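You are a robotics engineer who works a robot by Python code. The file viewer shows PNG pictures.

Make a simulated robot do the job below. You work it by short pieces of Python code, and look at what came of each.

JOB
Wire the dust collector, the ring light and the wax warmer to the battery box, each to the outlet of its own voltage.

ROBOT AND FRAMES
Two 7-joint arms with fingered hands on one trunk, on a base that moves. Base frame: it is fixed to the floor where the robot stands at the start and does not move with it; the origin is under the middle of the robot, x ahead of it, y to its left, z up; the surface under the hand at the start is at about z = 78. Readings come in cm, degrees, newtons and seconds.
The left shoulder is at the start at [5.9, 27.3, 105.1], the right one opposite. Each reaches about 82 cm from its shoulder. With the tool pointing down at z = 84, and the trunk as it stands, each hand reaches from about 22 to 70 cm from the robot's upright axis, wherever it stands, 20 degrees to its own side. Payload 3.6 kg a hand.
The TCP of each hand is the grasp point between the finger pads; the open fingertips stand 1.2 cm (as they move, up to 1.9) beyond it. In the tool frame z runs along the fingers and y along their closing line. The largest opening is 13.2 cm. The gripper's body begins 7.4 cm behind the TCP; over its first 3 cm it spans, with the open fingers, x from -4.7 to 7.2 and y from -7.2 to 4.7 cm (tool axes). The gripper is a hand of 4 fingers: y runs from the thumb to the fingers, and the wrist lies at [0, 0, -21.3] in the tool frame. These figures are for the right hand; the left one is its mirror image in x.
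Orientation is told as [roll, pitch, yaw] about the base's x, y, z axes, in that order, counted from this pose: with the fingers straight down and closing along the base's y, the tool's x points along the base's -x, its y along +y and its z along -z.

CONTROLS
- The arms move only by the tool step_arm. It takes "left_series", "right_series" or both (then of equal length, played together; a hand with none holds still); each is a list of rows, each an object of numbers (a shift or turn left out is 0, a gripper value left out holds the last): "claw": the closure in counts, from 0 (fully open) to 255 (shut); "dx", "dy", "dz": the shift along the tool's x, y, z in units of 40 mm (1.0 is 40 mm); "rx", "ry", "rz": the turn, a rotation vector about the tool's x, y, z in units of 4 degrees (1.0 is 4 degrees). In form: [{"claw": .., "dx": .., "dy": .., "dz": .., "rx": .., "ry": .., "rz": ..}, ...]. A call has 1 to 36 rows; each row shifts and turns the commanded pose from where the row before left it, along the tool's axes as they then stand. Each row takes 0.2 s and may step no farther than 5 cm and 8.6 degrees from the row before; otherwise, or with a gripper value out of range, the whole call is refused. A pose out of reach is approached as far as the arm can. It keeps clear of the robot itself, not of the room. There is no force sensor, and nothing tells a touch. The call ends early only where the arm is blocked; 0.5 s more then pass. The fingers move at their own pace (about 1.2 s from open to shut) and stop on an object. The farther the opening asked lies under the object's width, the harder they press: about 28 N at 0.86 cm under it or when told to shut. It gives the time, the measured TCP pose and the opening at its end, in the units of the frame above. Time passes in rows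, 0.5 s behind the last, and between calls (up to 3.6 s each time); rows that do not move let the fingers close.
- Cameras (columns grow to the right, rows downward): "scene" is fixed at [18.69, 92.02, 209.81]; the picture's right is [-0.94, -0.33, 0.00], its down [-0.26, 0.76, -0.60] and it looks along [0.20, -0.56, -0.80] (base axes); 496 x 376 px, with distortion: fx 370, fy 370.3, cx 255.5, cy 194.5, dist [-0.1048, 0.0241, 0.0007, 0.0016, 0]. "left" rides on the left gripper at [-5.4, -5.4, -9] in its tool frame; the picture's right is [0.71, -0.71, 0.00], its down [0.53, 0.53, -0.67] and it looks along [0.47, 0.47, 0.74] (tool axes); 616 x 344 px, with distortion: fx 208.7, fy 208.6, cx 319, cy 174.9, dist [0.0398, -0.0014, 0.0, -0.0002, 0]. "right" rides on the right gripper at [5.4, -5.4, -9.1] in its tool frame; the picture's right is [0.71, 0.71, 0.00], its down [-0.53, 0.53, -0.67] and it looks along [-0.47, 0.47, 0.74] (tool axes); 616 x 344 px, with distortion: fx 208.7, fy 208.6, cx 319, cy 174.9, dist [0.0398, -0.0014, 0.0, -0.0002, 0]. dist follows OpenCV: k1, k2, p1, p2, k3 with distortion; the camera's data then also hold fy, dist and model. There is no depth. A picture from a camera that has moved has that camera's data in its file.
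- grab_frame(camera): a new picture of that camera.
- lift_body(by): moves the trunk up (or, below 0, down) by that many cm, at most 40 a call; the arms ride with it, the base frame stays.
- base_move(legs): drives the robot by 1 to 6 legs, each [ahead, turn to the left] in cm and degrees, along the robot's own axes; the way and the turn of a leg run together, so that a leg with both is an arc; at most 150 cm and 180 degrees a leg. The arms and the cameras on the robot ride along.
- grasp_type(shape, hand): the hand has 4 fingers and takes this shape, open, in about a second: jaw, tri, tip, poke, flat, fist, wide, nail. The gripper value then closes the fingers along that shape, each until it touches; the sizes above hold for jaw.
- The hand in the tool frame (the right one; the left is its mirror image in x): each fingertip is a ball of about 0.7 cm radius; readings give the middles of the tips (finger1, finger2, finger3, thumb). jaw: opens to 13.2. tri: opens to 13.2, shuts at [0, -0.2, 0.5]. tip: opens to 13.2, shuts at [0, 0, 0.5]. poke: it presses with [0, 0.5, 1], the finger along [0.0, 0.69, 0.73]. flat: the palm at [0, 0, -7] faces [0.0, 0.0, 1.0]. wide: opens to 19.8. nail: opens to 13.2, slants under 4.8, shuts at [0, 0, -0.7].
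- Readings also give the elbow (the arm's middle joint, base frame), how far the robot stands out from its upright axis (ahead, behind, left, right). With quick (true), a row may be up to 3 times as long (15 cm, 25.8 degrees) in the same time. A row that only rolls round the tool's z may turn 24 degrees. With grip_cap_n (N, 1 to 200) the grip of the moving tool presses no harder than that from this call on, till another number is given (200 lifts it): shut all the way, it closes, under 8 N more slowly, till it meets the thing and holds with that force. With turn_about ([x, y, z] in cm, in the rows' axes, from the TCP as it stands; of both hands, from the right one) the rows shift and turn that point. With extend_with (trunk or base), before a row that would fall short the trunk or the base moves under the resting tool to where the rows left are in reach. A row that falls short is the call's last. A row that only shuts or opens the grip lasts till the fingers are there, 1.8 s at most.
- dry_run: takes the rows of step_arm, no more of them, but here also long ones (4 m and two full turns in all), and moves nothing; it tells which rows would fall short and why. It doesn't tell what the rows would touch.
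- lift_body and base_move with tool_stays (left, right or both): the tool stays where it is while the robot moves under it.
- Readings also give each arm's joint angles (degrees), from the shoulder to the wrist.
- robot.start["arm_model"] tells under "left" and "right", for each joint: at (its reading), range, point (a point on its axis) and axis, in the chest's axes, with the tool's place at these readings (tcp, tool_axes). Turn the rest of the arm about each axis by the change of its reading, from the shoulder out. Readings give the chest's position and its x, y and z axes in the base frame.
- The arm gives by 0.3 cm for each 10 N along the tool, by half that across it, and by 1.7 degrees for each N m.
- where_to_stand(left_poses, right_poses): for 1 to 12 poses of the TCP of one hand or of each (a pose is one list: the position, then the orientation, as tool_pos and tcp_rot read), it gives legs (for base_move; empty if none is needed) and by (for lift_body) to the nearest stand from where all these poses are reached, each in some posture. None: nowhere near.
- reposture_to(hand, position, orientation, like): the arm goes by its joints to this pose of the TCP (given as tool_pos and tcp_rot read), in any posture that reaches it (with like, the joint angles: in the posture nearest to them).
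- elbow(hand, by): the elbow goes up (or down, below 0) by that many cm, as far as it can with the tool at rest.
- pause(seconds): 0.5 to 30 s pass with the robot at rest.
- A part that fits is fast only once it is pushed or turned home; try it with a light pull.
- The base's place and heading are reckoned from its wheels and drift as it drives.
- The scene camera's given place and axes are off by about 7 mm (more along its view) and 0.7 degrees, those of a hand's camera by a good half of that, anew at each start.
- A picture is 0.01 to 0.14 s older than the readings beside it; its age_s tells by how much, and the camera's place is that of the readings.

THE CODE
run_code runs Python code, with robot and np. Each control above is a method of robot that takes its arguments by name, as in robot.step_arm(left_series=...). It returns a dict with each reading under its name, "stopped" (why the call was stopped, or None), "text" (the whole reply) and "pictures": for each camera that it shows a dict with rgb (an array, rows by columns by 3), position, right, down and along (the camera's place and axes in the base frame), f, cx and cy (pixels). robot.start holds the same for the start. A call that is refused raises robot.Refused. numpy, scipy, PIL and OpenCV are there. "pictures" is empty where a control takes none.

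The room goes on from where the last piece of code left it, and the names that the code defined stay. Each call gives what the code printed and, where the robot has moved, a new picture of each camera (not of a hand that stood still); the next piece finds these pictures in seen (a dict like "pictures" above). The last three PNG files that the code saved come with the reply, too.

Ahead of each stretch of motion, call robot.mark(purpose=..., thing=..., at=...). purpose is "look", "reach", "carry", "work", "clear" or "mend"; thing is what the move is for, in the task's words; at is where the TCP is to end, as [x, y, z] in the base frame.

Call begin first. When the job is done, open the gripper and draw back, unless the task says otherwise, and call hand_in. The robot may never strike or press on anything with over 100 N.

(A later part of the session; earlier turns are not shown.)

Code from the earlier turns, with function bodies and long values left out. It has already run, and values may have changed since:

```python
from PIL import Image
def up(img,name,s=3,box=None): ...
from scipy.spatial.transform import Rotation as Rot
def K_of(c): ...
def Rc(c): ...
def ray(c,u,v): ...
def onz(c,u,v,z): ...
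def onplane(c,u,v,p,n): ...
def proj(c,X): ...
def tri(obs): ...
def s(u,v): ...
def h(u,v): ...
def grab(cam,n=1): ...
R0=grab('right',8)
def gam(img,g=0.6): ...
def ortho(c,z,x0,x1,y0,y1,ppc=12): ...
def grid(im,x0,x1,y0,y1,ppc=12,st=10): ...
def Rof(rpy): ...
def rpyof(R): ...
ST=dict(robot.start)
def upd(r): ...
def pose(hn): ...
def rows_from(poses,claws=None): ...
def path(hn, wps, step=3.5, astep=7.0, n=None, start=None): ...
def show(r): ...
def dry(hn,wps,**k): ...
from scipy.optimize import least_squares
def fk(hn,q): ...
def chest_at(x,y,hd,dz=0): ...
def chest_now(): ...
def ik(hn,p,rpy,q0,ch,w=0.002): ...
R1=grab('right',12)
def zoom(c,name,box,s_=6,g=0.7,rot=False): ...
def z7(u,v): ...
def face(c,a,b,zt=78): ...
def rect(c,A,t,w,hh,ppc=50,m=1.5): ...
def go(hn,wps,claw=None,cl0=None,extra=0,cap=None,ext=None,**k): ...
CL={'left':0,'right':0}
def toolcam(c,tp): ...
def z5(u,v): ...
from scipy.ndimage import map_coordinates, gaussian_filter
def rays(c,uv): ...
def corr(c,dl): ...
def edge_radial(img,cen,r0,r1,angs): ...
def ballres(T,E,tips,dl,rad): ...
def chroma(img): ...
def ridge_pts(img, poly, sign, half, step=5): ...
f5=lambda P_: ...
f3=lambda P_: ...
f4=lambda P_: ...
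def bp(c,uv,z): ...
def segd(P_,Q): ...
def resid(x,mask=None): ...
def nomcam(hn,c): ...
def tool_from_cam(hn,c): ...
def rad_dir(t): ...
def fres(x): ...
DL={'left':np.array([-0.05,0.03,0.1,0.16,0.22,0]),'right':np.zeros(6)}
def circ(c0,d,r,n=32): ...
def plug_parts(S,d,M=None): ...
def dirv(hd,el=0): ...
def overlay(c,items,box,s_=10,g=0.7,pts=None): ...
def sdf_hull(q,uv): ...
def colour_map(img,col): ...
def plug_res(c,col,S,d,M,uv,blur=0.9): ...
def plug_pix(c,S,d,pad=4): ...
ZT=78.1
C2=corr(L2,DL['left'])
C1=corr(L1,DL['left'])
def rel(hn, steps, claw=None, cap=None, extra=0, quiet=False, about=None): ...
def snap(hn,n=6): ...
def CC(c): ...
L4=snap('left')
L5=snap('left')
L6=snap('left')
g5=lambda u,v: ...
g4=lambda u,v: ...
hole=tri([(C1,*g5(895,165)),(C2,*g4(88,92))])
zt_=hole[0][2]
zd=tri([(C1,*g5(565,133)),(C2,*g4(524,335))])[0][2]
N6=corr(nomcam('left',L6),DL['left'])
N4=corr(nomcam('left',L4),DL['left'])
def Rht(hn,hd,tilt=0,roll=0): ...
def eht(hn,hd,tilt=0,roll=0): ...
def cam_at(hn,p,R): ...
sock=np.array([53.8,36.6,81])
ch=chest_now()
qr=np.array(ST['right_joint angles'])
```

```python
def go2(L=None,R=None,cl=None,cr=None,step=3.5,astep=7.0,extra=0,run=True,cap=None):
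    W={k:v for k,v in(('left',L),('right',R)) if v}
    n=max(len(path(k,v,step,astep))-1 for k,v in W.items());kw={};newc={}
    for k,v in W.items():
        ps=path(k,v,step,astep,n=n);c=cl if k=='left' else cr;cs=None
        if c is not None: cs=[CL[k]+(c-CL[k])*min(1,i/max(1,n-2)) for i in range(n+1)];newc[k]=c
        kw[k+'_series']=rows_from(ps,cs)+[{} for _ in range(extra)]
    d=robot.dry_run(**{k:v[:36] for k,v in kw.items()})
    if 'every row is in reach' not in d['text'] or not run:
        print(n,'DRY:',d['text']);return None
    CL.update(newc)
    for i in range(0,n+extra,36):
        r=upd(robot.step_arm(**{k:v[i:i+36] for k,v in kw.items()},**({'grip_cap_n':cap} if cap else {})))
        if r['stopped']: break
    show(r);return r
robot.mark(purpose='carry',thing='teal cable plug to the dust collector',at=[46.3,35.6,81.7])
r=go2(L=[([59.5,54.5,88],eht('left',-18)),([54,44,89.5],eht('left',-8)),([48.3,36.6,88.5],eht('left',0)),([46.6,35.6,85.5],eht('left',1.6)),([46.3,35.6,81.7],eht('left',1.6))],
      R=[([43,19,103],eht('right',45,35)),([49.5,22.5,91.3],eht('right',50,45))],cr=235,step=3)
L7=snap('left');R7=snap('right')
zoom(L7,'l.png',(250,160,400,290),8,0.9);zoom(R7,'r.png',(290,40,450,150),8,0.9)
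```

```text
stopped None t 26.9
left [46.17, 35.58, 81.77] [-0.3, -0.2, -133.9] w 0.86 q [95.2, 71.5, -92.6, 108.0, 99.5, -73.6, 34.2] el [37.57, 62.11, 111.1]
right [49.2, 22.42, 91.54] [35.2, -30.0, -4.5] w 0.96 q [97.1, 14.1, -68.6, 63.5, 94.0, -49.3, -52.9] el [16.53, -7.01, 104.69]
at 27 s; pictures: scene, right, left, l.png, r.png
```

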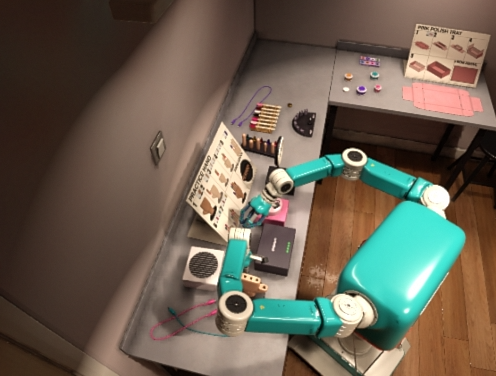

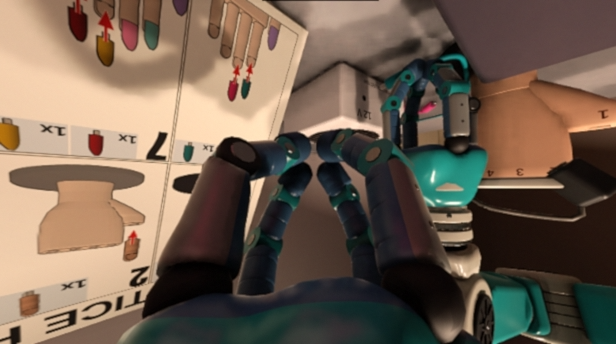

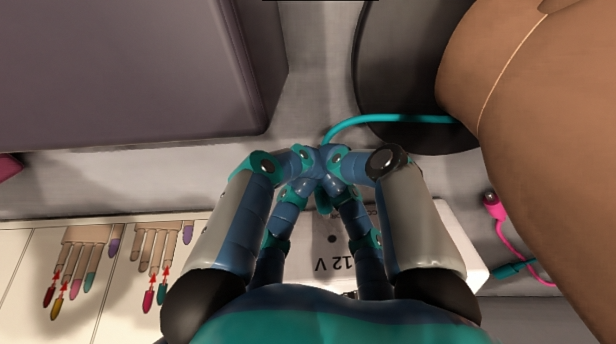

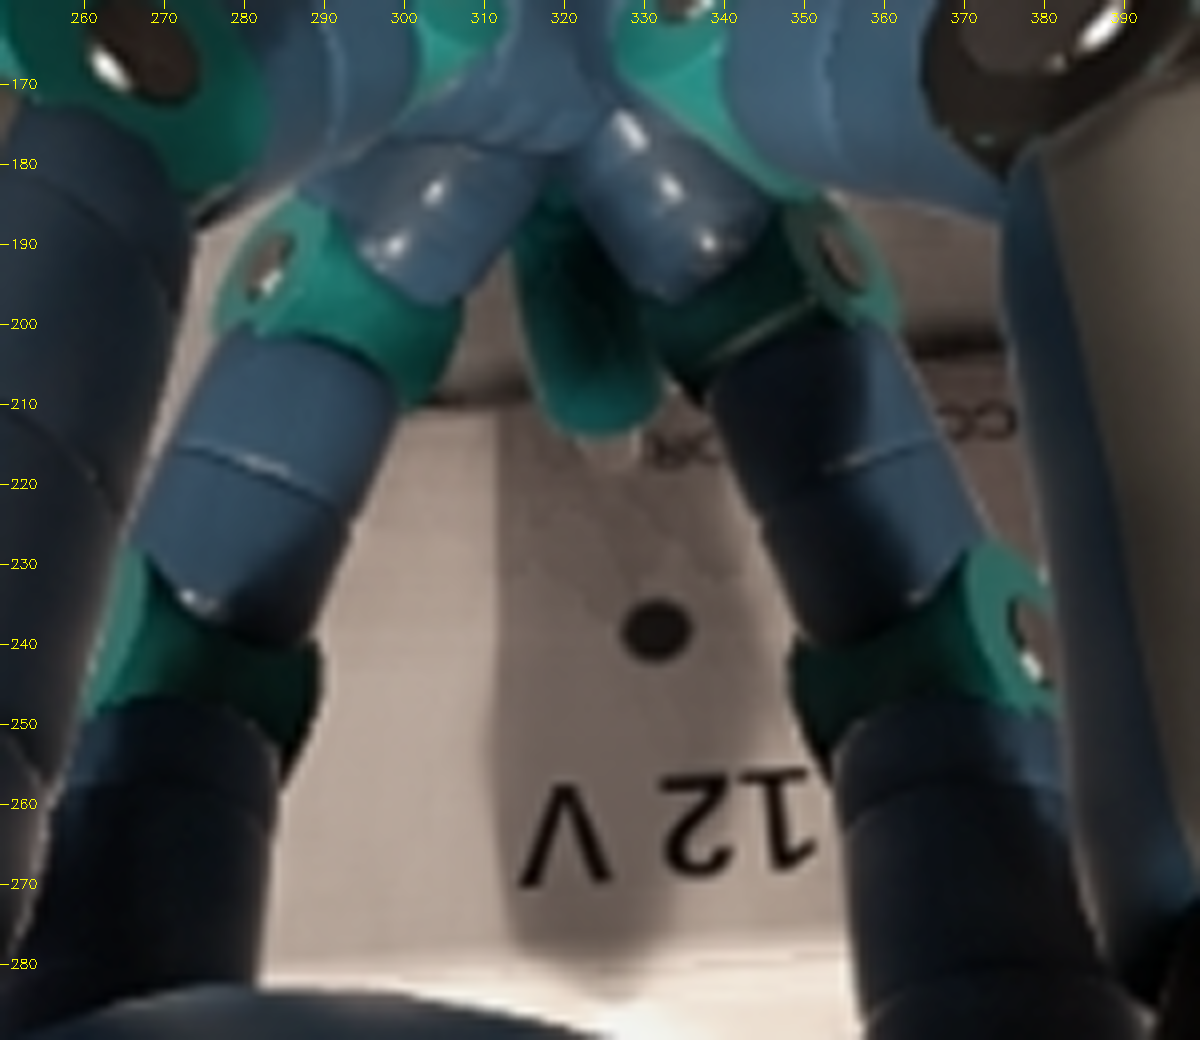

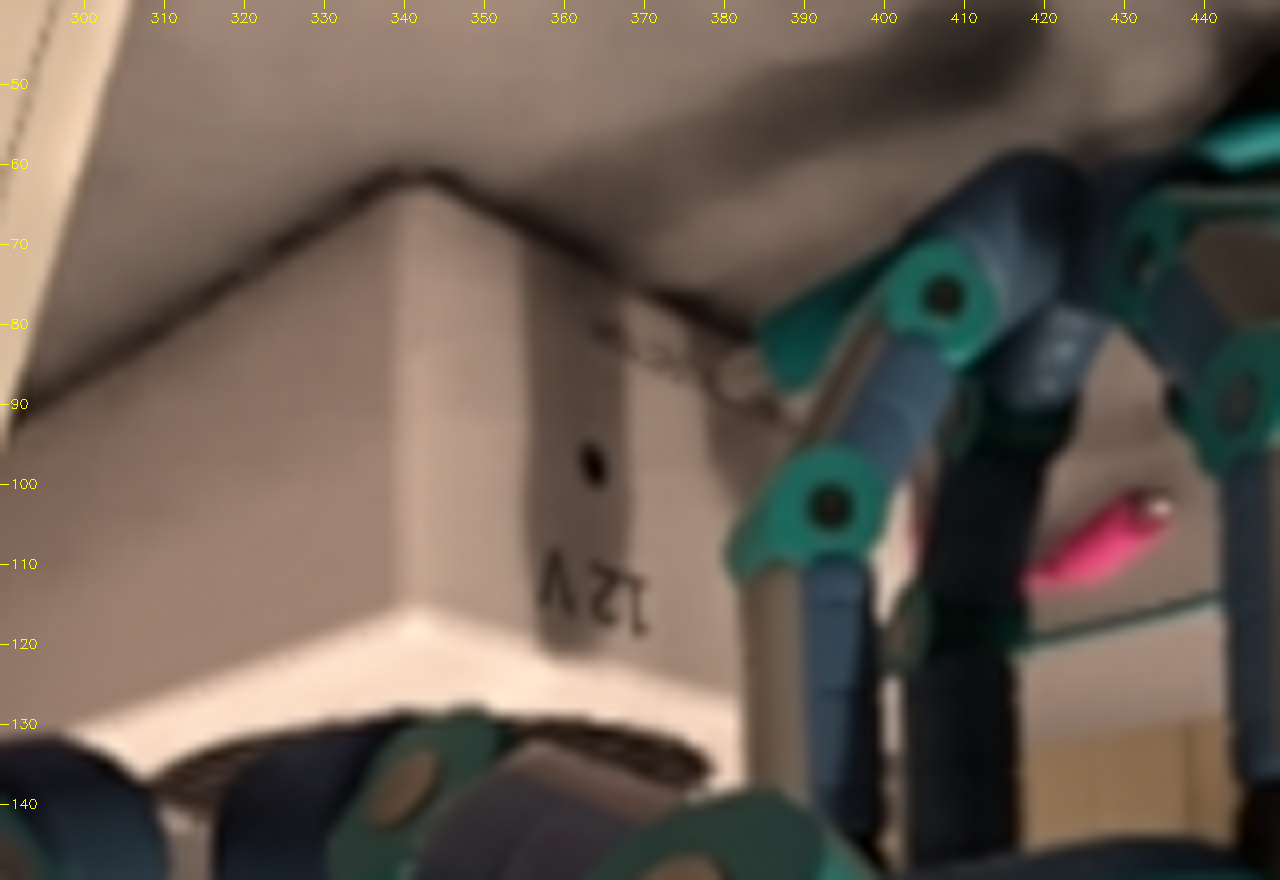

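```python
def blob(c,u,v,r=8,dark=True):
    g=c['rgb'].astype(float).mean(2)
    for it in range(3):
        U,V=np.meshgrid(np.arange(int(u-r-1),int(u+r+2)),np.arange(int(v-r-1),int(v+r+2)));G=g[V,U];D=np.hypot(U-u,V-v)
        bg=np.percentile(G[(D>r-1.5)&(D<=r)],25);fg=G[D<r*0.6].min()
        w=np.clip(((bg-G)/(bg-fg)-0.25)/0.5,0,1)*(D<r-1);u,v=(w*U).sum()/w.sum(),(w*V).sum()/w.sum()
    return u,v,2*np.sqrt(w.sum()/np.pi)
# right camera: calibrate on its open fingertips
NR=nomcam('right',R1);tr=np.array([[-7.27,0,0.25],[0,7.27,0.25],[7.27,0,0.25],[0,-7.27,0.25]]);print(proj(NR,tr))
Rm=dict(R0);ER=[edge_radial(R0['rgb'],(448,62),20,36,np.arange(-185,-75,10)),edge_radial(R1['rgb'],(448,62),20,36,np.arange(-185,-35,10)),edge_radial(R1['rgb'],(176,66),20,36,np.arange(-150,-100,10)),edge_radial(R0['rgb'],(176,66),20,36,np.arange(-170,-5,10)),edge_radial(R1['rgb'],(244,220),7,16,np.arange(-150,-5,12)),edge_radial(R0['rgb'],(244,220),7,16,np.arange(-150,-5,12))]
TR=[tr[2],tr[2],tr[3],tr[3],tr[0],tr[0]]
s_=least_squares(lambda x:np.r_[ballres(NR,ER,TR,x,0.85)/0.05,x[:3]/[0.4,0.4,0.4],x[3:6]/0.4],np.zeros(6),loss='soft_l1');print(s_.x,np.round(s_.fun*.05,2))
sl=blob(L7,331.5,238.4,8);sr=blob(R7,363.7,97.6,5);print(sl,sr)
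for dl in(np.zeros(6),s_.x):
    print(tri([(CC(L7),*sl[:2]),(corr(R7,dl),*sr[:2])]))
print(L7['tcp'][0],rpyof(L7['tcp'][1]))
Image.fromarray(np.hstack([overlay(L7,[],(305,195,345,245),18,0.7),overlay(R7,[],(358,65,403,115),18,0.7)])).save('l.png')
```

```text
[[249.22 219.93]
 [388.74 219.92]
 [446.55  67.43]
 [191.34  67.38]]
[ 0.32  0.15  0.21 -0.14 -0.17  0.46] [ 0.02  0.01  0.01  0.01 -0.01 -0.01 -0.02 -0.03 -0.04 -0.05 -0.06  0.02  0.01  0.01  0.03  0.01  0.01  0.01 -0.    0.19  0.06  0.   -0.02 -0.01  0.04  0.13
  0.13  0.   -0.07  0.03  0.03 -0.1   0.21  0.09  0.   -0.04  0.02  0.03 -0.01 -0.03 -0.01 -0.01  0.   -0.    0.01  0.01  0.01  0.03 -0.03 -0.03 -0.01 -0.
 -0.01 -0.01 -0.02  0.03  0.03  0.02 -0.01 -0.01 -0.04 -0.02 -0.02 -0.01  0.01 -0.   -0.01 -0.    0.03  0.03  0.01 -0.   -0.01 -0.04  0.04  0.02  0.03 -0.02
 -0.02  0.06]
(np.float64(331.6357257417802), np.float64(238.3545509222133), np.float64(8.091562902017706)) (np.float64(363.6820405310972), np.float64(97.65292336361519), np.float64(3.8229595464742694))
(array([54.06, 36.79, 81.35]), [0.07, 0.07])
(array([53.71, 36.77, 81.7 ]), [0.18, 0.18])
[46.17 35.56 81.77] [  -0.27   -0.16 -133.77]
at 27 s; pictures: l.png
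```

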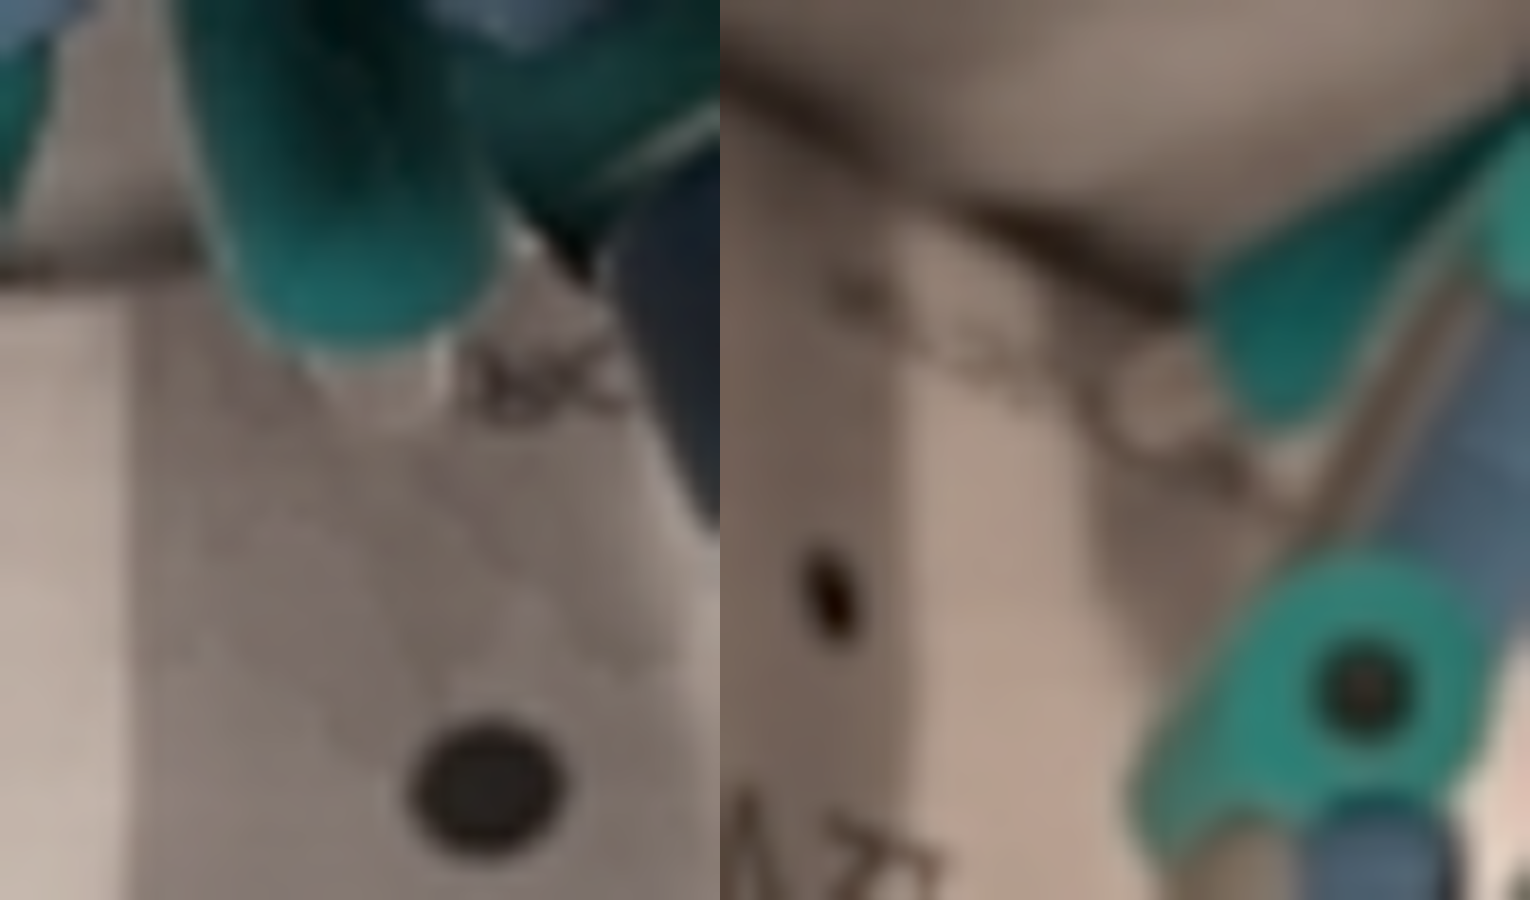

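```python
DL['right']=np.array([0.32,0.15,0.21,-0.14,-0.17,0.46])
def shift_to(c,uv,X):
    o,d_=ray(c,*uv);e=(X-o)-d_*((X-o)@d_);c=dict(c);c['position']=c['position']+e;return c,e
def refine(c,pts,hull,ch=0,rng=1.6,sign=1):
    out=[];f=c['rgb'].astype(float)
    f=f[...,ch] if np.isscalar(ch) else f@np.array(ch)
    for p in np.array(pts,float):
        g=np.array([sdf_hull(hull,(p+e)[None])[0]-sdf_hull(hull,(p-e)[None])[0] for e in np.eye(2)*0.7]);n=g/np.linalg.norm(g)
        w=np.arange(-rng,rng,0.05);pr=map_coordinates(f,[p[1]+w*n[1],p[0]+w*n[0]],order=3)
        out.append(p+n*w[np.argmax(sign*np.gradient(pr))])
    return np.array(out)
def fitplug(obs,x0,prior=None):
    # obs: (camera, part index, points, sigma)
    def f(x):
        pr=plug_parts(x[:3],dirv(x[3],x[4]))
        r_=[sdf_hull(proj(c,pr[k]),np.array(p,float))/sg for c,k,p,sg in obs]
        if prior is not None: r_.append((x-prior[0])/prior[1])
        return np.concatenate(r_)
    s_=least_squares(f,x0,x_scale=[1,1,1,20,20],loss='soft_l1');J=s_.jac
    return s_.x,np.sqrt(np.diag(np.linalg.pinv(J.T@J))),s_.fun
zl=lambda P_:[(305+u/18-.5,195+v/18-.5) for u,v in P_]
zr=lambda P_:[(358+(u-720)/18-.5,65+v/18-.5) for u,v in P_]
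CL7=CC(L7);SK=onplane(CL7,*sl[:2],[53.7,36.75,0],dirv(9.5));print('socket',SK)
CR7,e=shift_to(CC(R7),sr[:2],SK);print(e)
x=np.r_[48.1,35.75,81.4,9,3]
bl=zl([(178,50),(190,150),(215,260),(250,330),(300,350),(350,358),(410,345),(460,312),(495,260)]);br=zr([(1220,272),(1300,225),(1400,165),(1200,320),(1220,370),(1255,420),(1300,425)])
pl=zl([(340,415),(385,432),(425,410),(312,375),(448,370)]);prr=zr([(1108,390),(1122,435),(1150,455),(1140,345),(1200,445)])
x,sd,fu=fitplug([(CL7,0,bl,.5),(CR7,0,br,.5),(CL7,2,pl,.7),(CR7,2,prr,.7)],x)
for it in range(2):
    pr=plug_parts(x[:3],dirv(x[3],x[4]))
    bl=refine(CL7,bl,proj(CL7,pr[0]));br=refine(CR7,br,proj(CR7,pr[0]))
    x,sd,fu=fitplug([(CL7,0,bl,.4),(CR7,0,br,.4),(CL7,2,pl,.7),(CR7,2,prr,.7)],x);print(x,sd,np.round(fu,1))
dp=dirv(x[3],x[4]);tip=x[:3]+dp*3.1;print('tip',tip,'in tool',L7['tcp'][1].T@(x[:3]-L7['tcp'][0]))
Image.fromarray(np.hstack([overlay(CL7,[(x[:3],dp)],(305,180,345,245),14,0.7,pts=[circ(SK,dirv(9.5),.36)]),overlay(CR7,[(x[:3],dp)],(358,55,418,120),14,0.7,pts=[circ(SK,dirv(9.5),.36)])])).save('l.png')
```

```text
socket [53.7  36.76 81.5 ]
[-0.13 -0.09 -0.33]
[48.21 35.72 80.96  9.27  3.09] [0.03 0.04 0.07 1.26 2.01] [ 0.3  0.3 -1.8 -0.3 -0.3  0.4  0.8  0.5 -0.2 -0.5  0.1  0.9 -0.5  1.1 -0.7 -0.1 -0.3 -0.4 -1.2  0.9 -0.7  0.2  0.3  0.7  0.5  1.6]
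[48.21 35.72 80.95  9.31  3.14] [0.03 0.04 0.07 1.26 2.  ] [ 0.3  0.3 -1.8 -0.2 -0.4  0.4  0.8  0.5 -0.2 -0.5  0.1  0.9 -0.3  1.  -0.7 -0.1 -0.2 -0.4 -1.2  0.9 -0.7  0.2  0.3  0.7  0.5  1.6]
tip [51.27 36.22 81.12] in tool [1.53 1.36 0.81]
at 27 s; pictures: l.png
```

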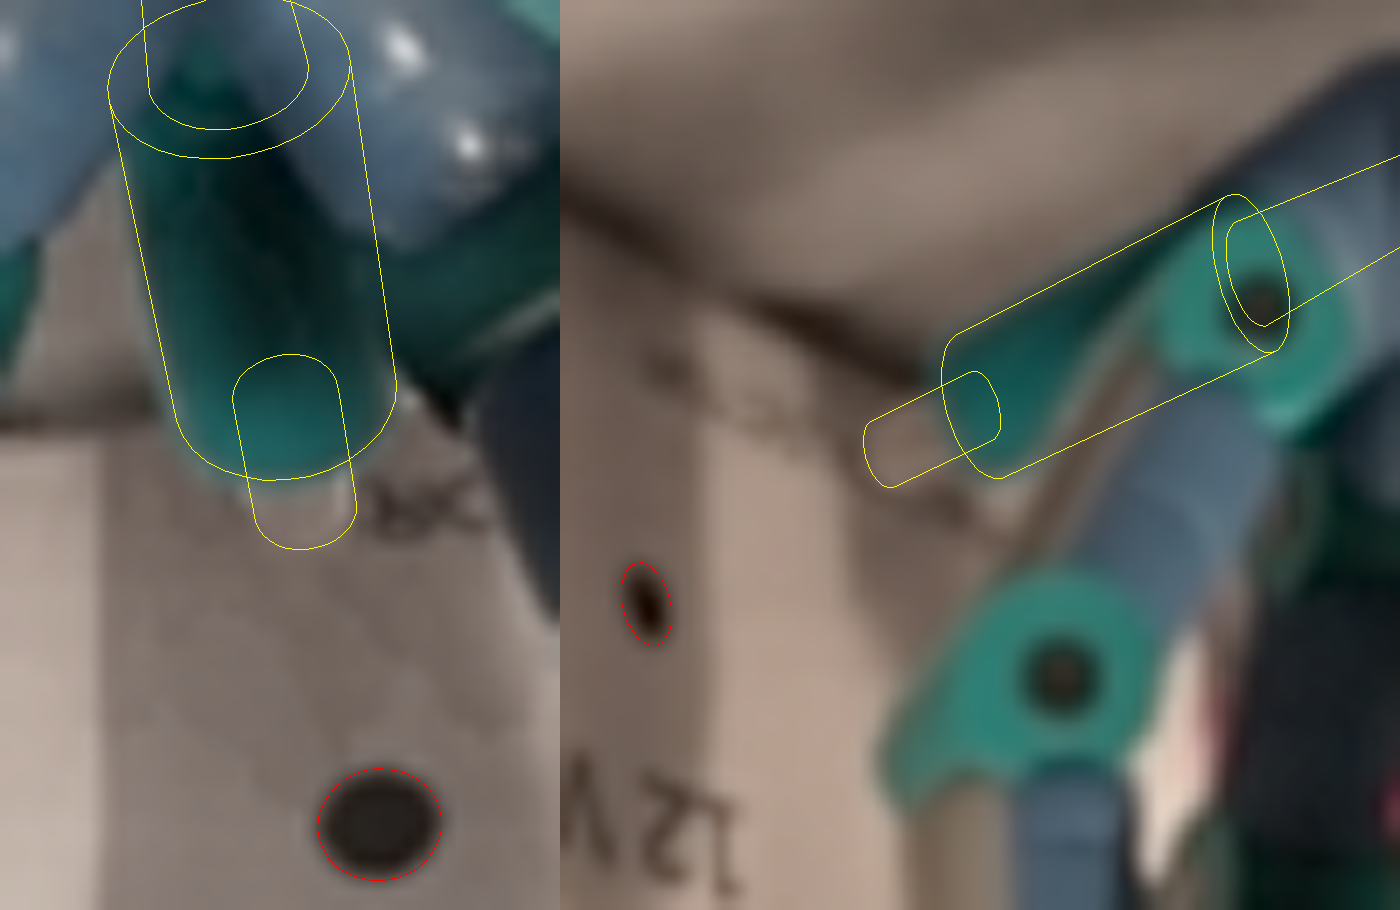

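```python
def align_move(hn,tcp,tip,dp,tip_new,dp_new,n=3):
    ax=np.cross(dp,dp_new);w=np.degrees(np.arcsin(np.linalg.norm(ax)))*ax/max(np.linalg.norm(ax),1e-9)
    Rw=Rot.from_rotvec(w,degrees=True).as_matrix();D=tip_new+Rw@(tcp-tip)-tcp
    wt=np.array({1:[1],2:[.6,.4],3:[.4,.4,.2],4:[.3,.35,.25,.1]}[n]);print('move',D,w)
    return [(D*k,w*k) for k in wt]
nd=dirv(9.5)
r=rel('left',align_move('left',L7['tcp'][0],tip,dp,SK-0.35*nd,dirv(9.5,0.7)))
L8=snap('left');R8=snap('right');print(L8['tcp'][0],rpyof(L8['tcp'][1]),R8['tcp'][0]-R7['tcp'][0])
inh=(L7['tcp'][1].T@(x[:3]-L7['tcp'][0]),L7['tcp'][1].T@dp)
def predict(c,inh): return c['tcp'][0]+c['tcp'][1]@inh[0],c['tcp'][1]@inh[1]
S8,d8=predict(L8,inh);CR8=dict(CR7,rgb=R8['rgb'])
print('tip-socket',S8+3.1*d8-SK)
Image.fromarray(np.hstack([overlay(CC(L8),[(S8,d8)],(305,185,345,235),18,0.7,pts=[circ(SK,nd,.36)]),overlay(CR8,[(S8,d8)],(352,70,397,120),18,0.7,pts=[circ(SK,nd,.36)])])).save('l.png')
Image.fromarray(np.hstack([overlay(CC(L8),[],(305,185,345,235),18,0.7),overlay(CR8,[],(352,70,397,120),18,0.7)])).save('l2.png')
```

```text
move [2.12 0.46 0.59] [-0.41  2.41  0.19]
stopped None t 30.3 left [48.24, 36.02, 82.27] [-1.3, -1.9, -133.5] w 0.86 [[-0.28, 0.0, 0.07], [0.03, 0.82, 0.41], [0.82, 0.01, 0.36], [-0.04, -0.57, 0.29]]
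[48.32 35.77 82.46] [  -1.33   -1.96 -133.39] [-0.    0.01 -0.02]
tip-socket [-0.31 -0.29  0.13]
at 31 s; pictures: scene, left, l.png, l2.png
```

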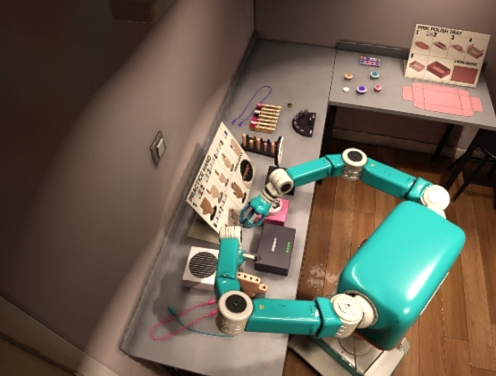

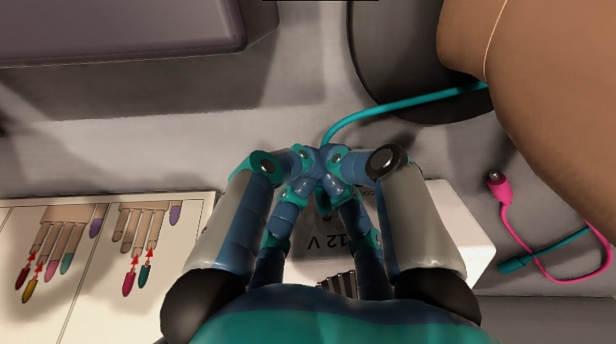

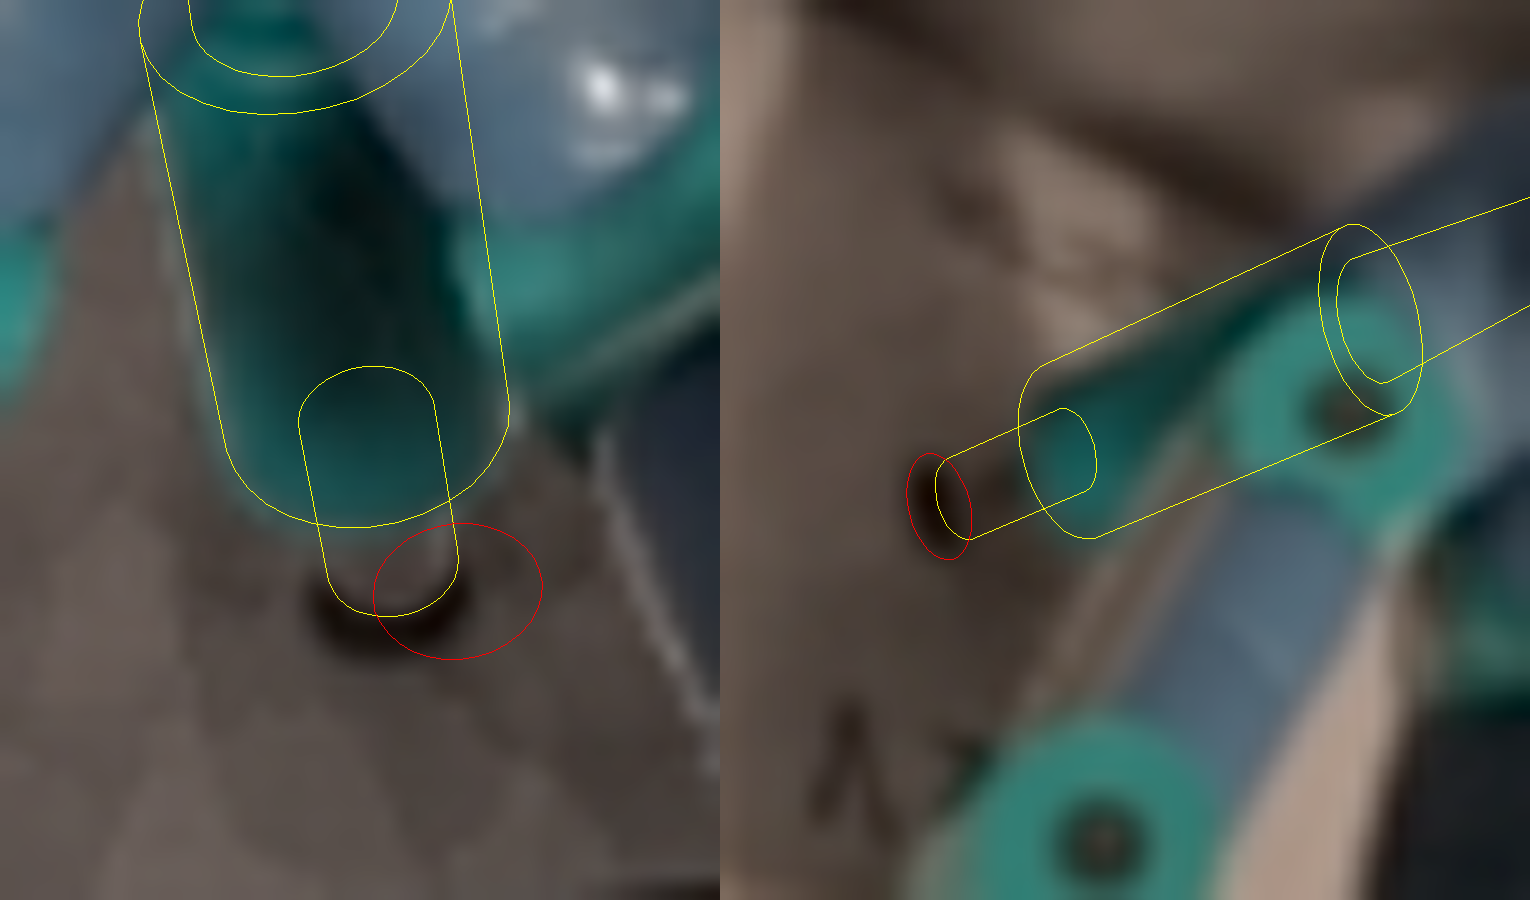

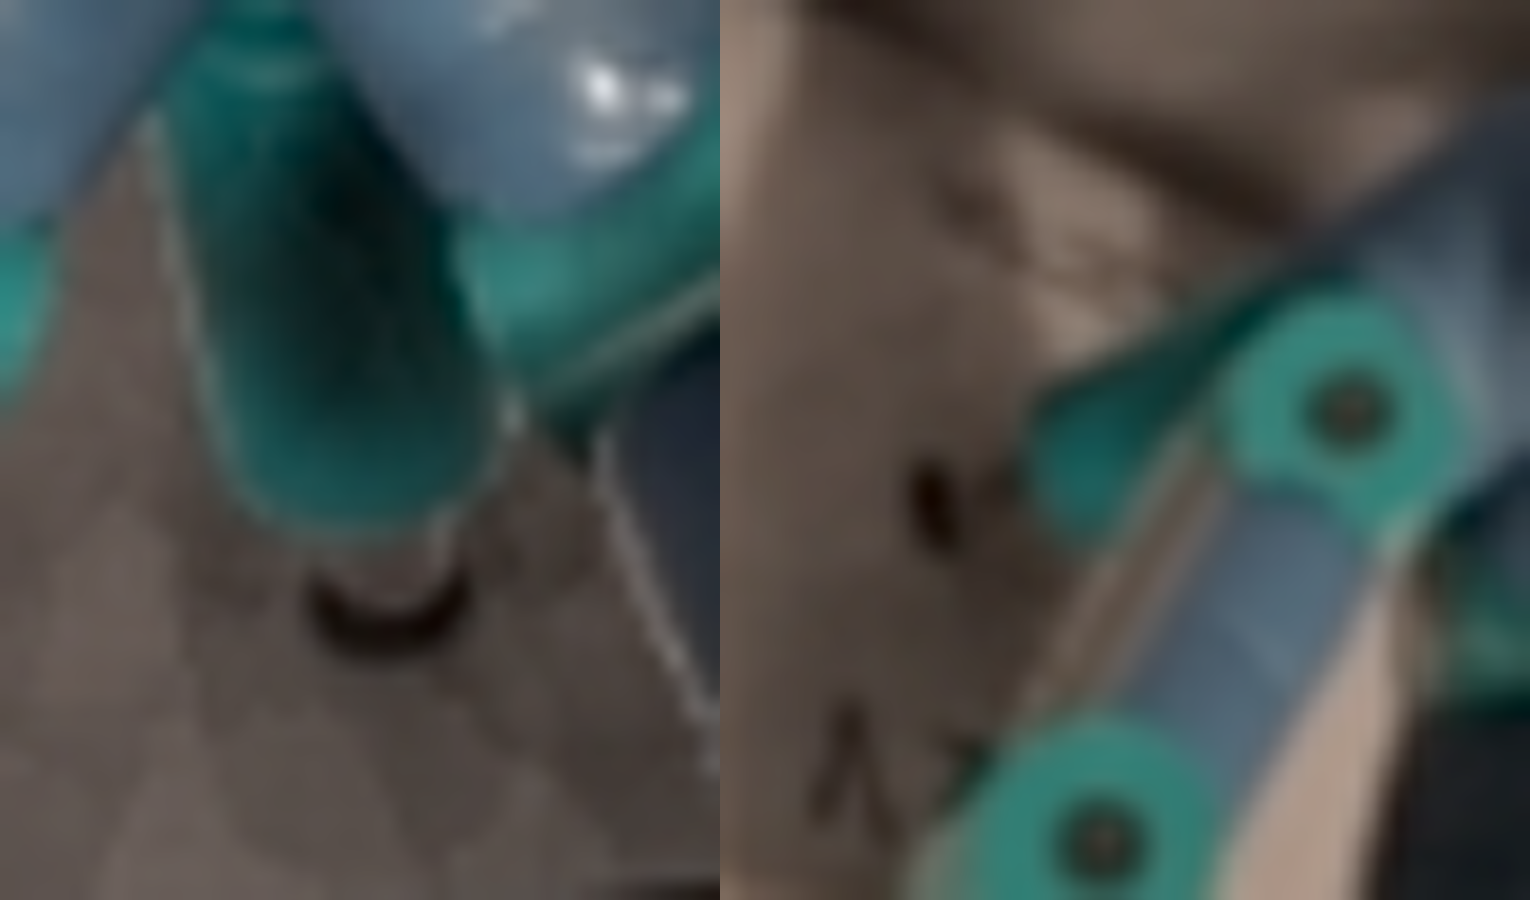

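```python
CL8,e=shift_to(CC(L8),(305+388/18-.5,185+592/18-.5),SK);print(e)
zl=lambda P_:[(305+u/18-.5,185+v/18-.5) for u,v in P_]
zr=lambda P_:[(352+(u-720)/18-.5,70+v/18-.5) for u,v in P_]
bl=zl([(175,200),(195,320),(220,440),(255,505),(300,525),(350,532),(410,520),(460,490),(490,440)]);br=zr([(1060,392),(1130,355),(1230,300),(1030,440),(1040,490),(1060,530),(1100,540)])
x8=np.r_[S8+e,np.degrees(np.arctan2(d8[1],d8[0])),np.degrees(np.arcsin(d8[2]))];pri=(x8.copy(),np.array([1,1,1,1.2,2]))
for it in range(3):
    pr=plug_parts(x8[:3],dirv(x8[3],x8[4]))
    bl=refine(CL8,bl,proj(CL8,pr[0]),rng=1.2);br=refine(CR8,br,proj(CR8,pr[0]),rng=1.2)
    x8,sd,fu=fitplug([(CL8,0,bl,.4),(CR8,0,br,.4),(CL8,2,zl([(340,590),(385,612),(430,595),(452,540)]),.5)],x8,pri)
print(x8,sd,np.round(fu,1));t8=x8[:3]+3.1*dirv(x8[3],x8[4])-SK
print('along,left,up',t8@nd,t8@dirv(99.5),t8[2])
```

```text
[-0.02  0.29 -0.  ]
[50.34 36.26 81.54  9.34  0.47] [0.03 0.03 0.05 0.81 1.29] [-0.3  0.3 -1.2 -0.2  0.3 -0.3  0.8  0.1 -1.5 -0.1  0.   0.   1.4 -1.7 -0.   0.8 -0.3  0.1 -0.4 -0.5  0.   0.  -0.  -0.3 -0.3]
along,left,up -0.2932379096009193 0.05207378410394071 0.06705785964854272
at 31 s; pictures: none, as the robot has not moved
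```

```python
robot.mark(purpose='work',thing='teal plug into the dust collector socket',at=[49.5,36.2,82.3])
lt=dirv(99.5)
r=rel('left',[(0.2*nd-0.04*lt+[0,0,-0.05],),(0.3*nd,),(0.3*nd,)])
L9=snap('left');R9=snap('right')
def pair(a,b,ba,bb,s_=12,g=0.7): return np.hstack([overlay(a,[],ba,s_,g),overlay(b,[],bb,s_,g)])
Image.fromarray(np.vstack([pair(L8,R8,(285,175,365,260),(335,55,425,140),7),pair(L9,R9,(285,175,365,260),(335,55,425,140),7)])).save('l.png')
```

```text
stopped None t 31.5 left [48.86, 36.14, 82.28] [-1.6, -2.2, -133.6] w 0.85 [[-0.28, 0.0, 0.07], [0.03, 0.82, 0.41], [0.65, 0.02, 0.38], [-0.04, -0.57, 0.29]]
at 32 s; pictures: scene, left, l.png
```

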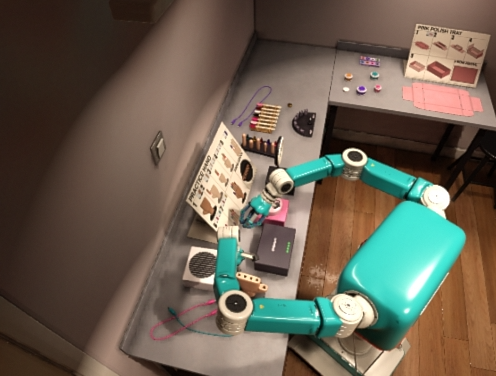

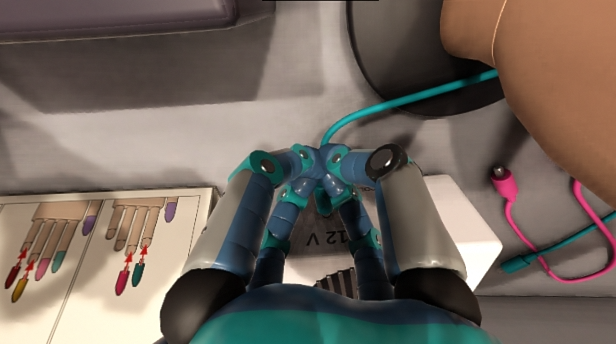

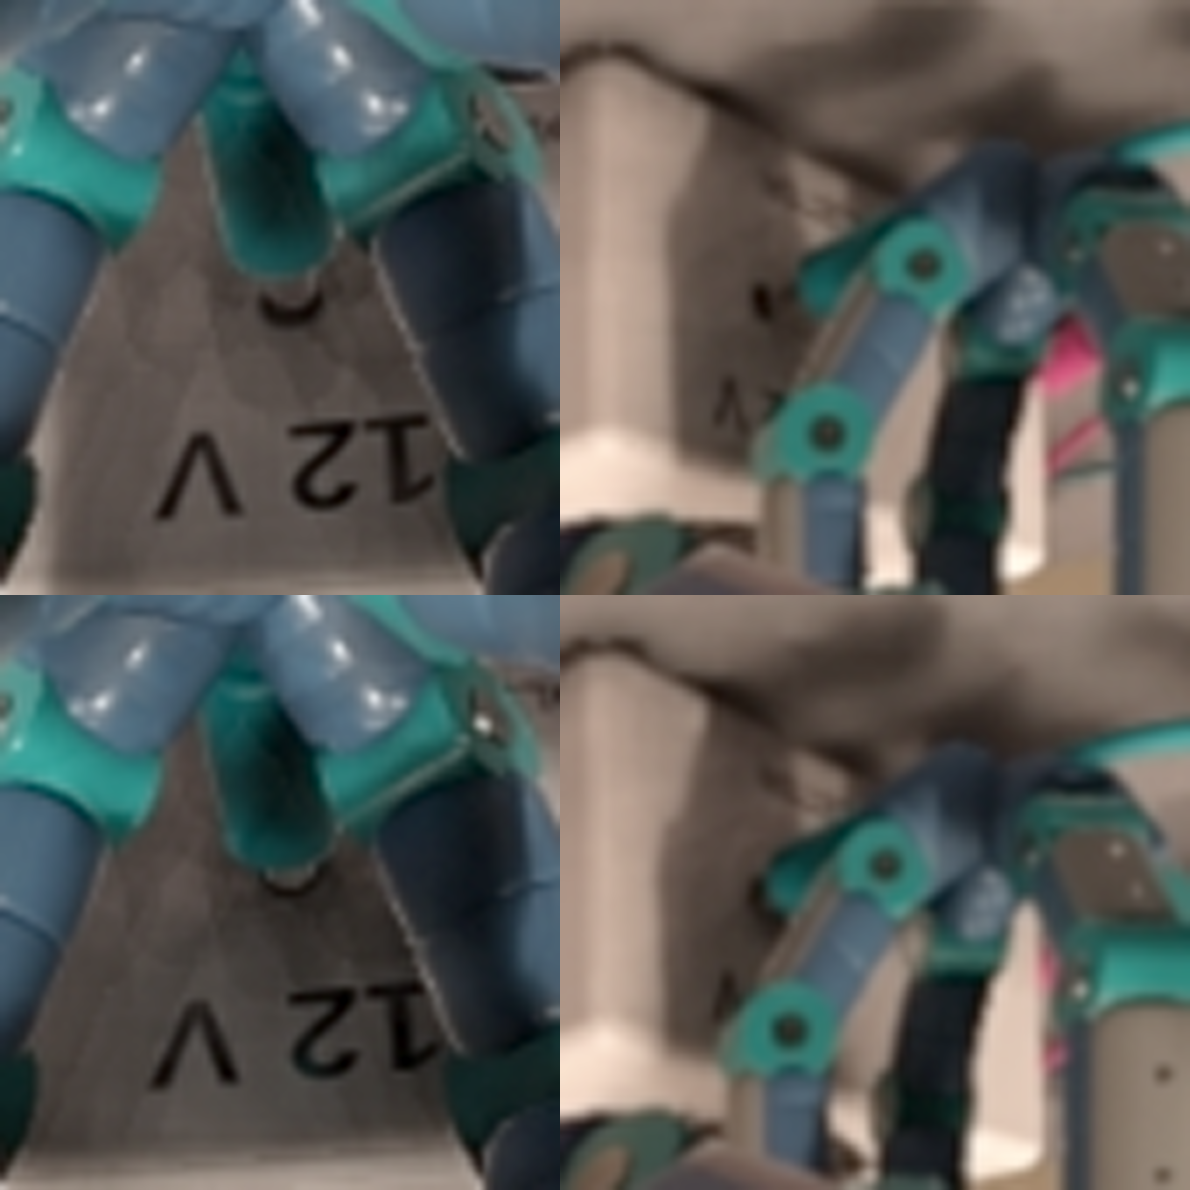

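```python
def track(a,b,box,ch=None):
    A=a['rgb'].astype(float);B=b['rgb'].astype(float)
    fa=(lambda I:I.mean(2)) if ch is None else (lambda I:I@np.array(ch,float))
    A=gaussian_filter(fa(A),.6);B=gaussian_filter(fa(B),.6)
    U,V=np.meshgrid(np.arange(box[0],box[2]),np.arange(box[1],box[3]));T=A[V,U];T=(T-T.mean())/T.std()
    def f(s_):
        W=map_coordinates(B,[V+s_[1],U+s_[0]],order=3);return ((W-W.mean())/W.std()-T).ravel()
    best=min(((np.sum(f((i,j))**2),i,j) for i in range(-10,11) for j in range(-10,11)))
    s_=least_squares(f,np.array(best[1:],float));return s_.x,round(float(np.mean(s_.fun**2)),2)
print('box',track(R8,R9,(325,56,350,70)),track(R8,R9,(325,110,350,126)))
print('pin',track(R8,R9,(382,88,392,98)),'plug',track(R8,R9,(366,88,376,101),[-1,1,0]))
print('px per cm',proj(CR8,SK)-proj(CR8,SK-nd))
Image.fromarray(np.hstack([overlay(CC(L9),[],(305,185,345,235),18,0.6),overlay(R9,[],(352,70,397,120),18,0.6)])).save('l.png')
```

```text
box (array([-0.43, -0.25]), 0.02) (array([-1.11,  0.01]), 0.02)
pin (array([-5.48,  0.73]), 0.01) plug (array([-4.74,  0.54]), 0.01)
px per cm [[-6.73  2.76]]
at 32 s; pictures: l.png
```

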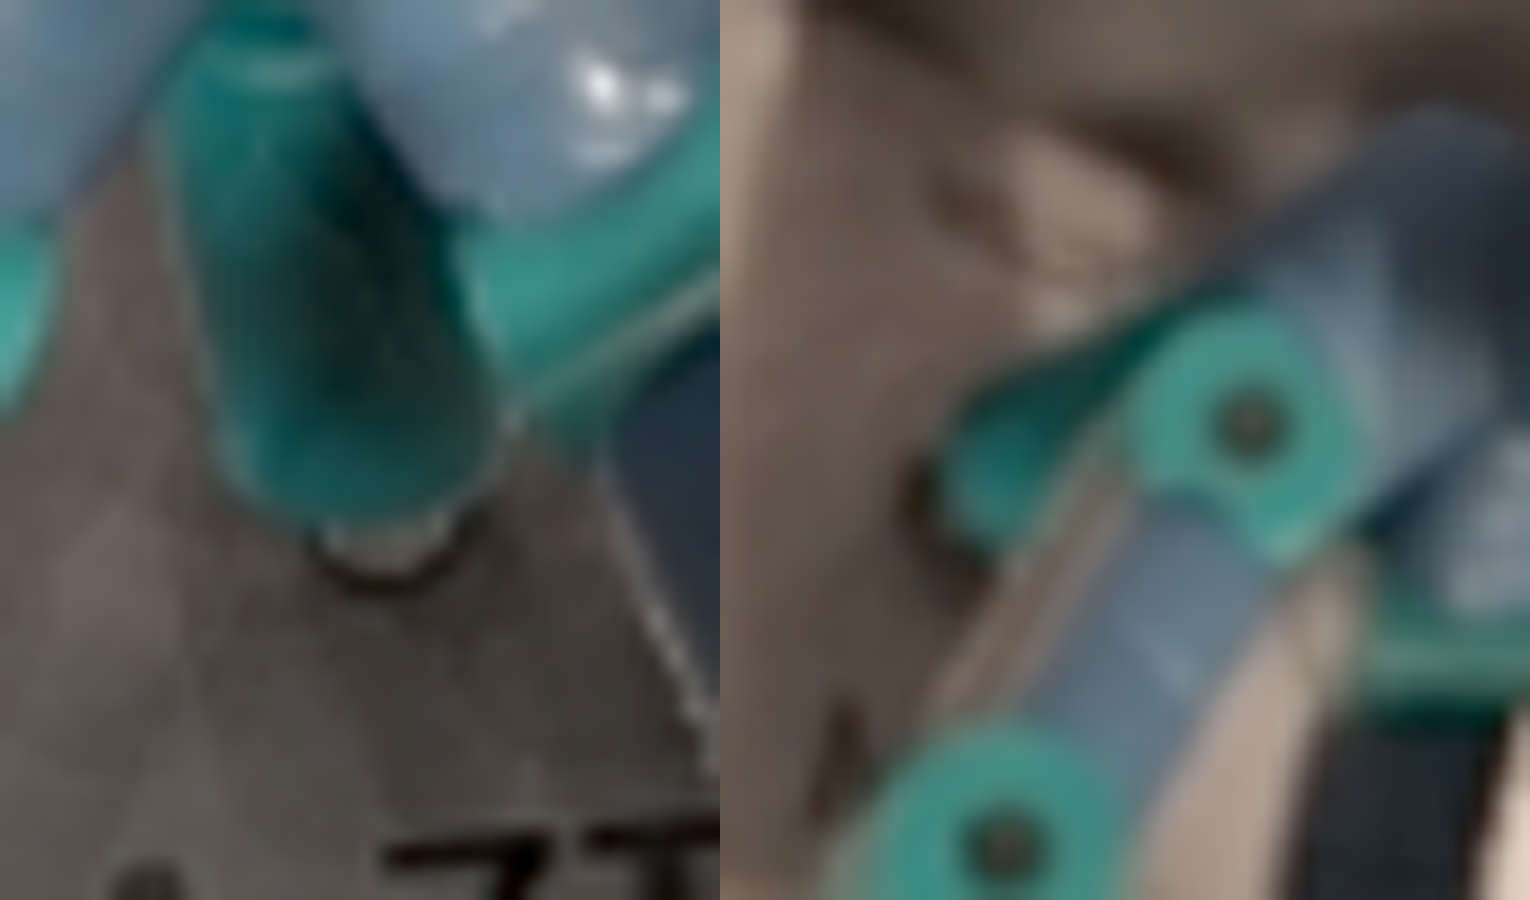

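```python
r=rel('left',[(0.4*nd+[0,0,0.05],)])
L10=snap('left');R10=snap('right')
print('box',track(R9,R10,(325,56,350,70)),track(R9,R10,(325,110,345,126)),'poster',track(R9,R10,(280,30,310,60)))
print('pin',track(R9,R10,(377,88,387,99)),'plug',track(R9,R10,(362,88,371,101),[-1,1,0]))
Image.fromarray(np.vstack([pair(L9,R9,(285,175,365,260),(335,55,425,140),7),pair(L10,R10,(285,175,365,260),(335,55,425,140),7)])).save('l.png')
```

```text
stopped None t 34.2 left [49.27, 36.16, 82.25] [-1.6, -2.1, -133.5] w 0.85 [[-0.28, 0.0, 0.07], [0.03, 0.82, 0.41], [0.89, -0.03, 0.36], [-0.04, -0.57, 0.29]]
box (array([-3.24,  1.1 ]), 0.03) (array([-3.1 ,  0.75]), 0.0) poster (array([-0.02,  0.23]), 0.0)
pin (array([-3.02,  1.49]), 0.01) plug (array([-2.7 ,  1.13]), 0.01)
at 34 s; pictures: scene, left, l.png
```

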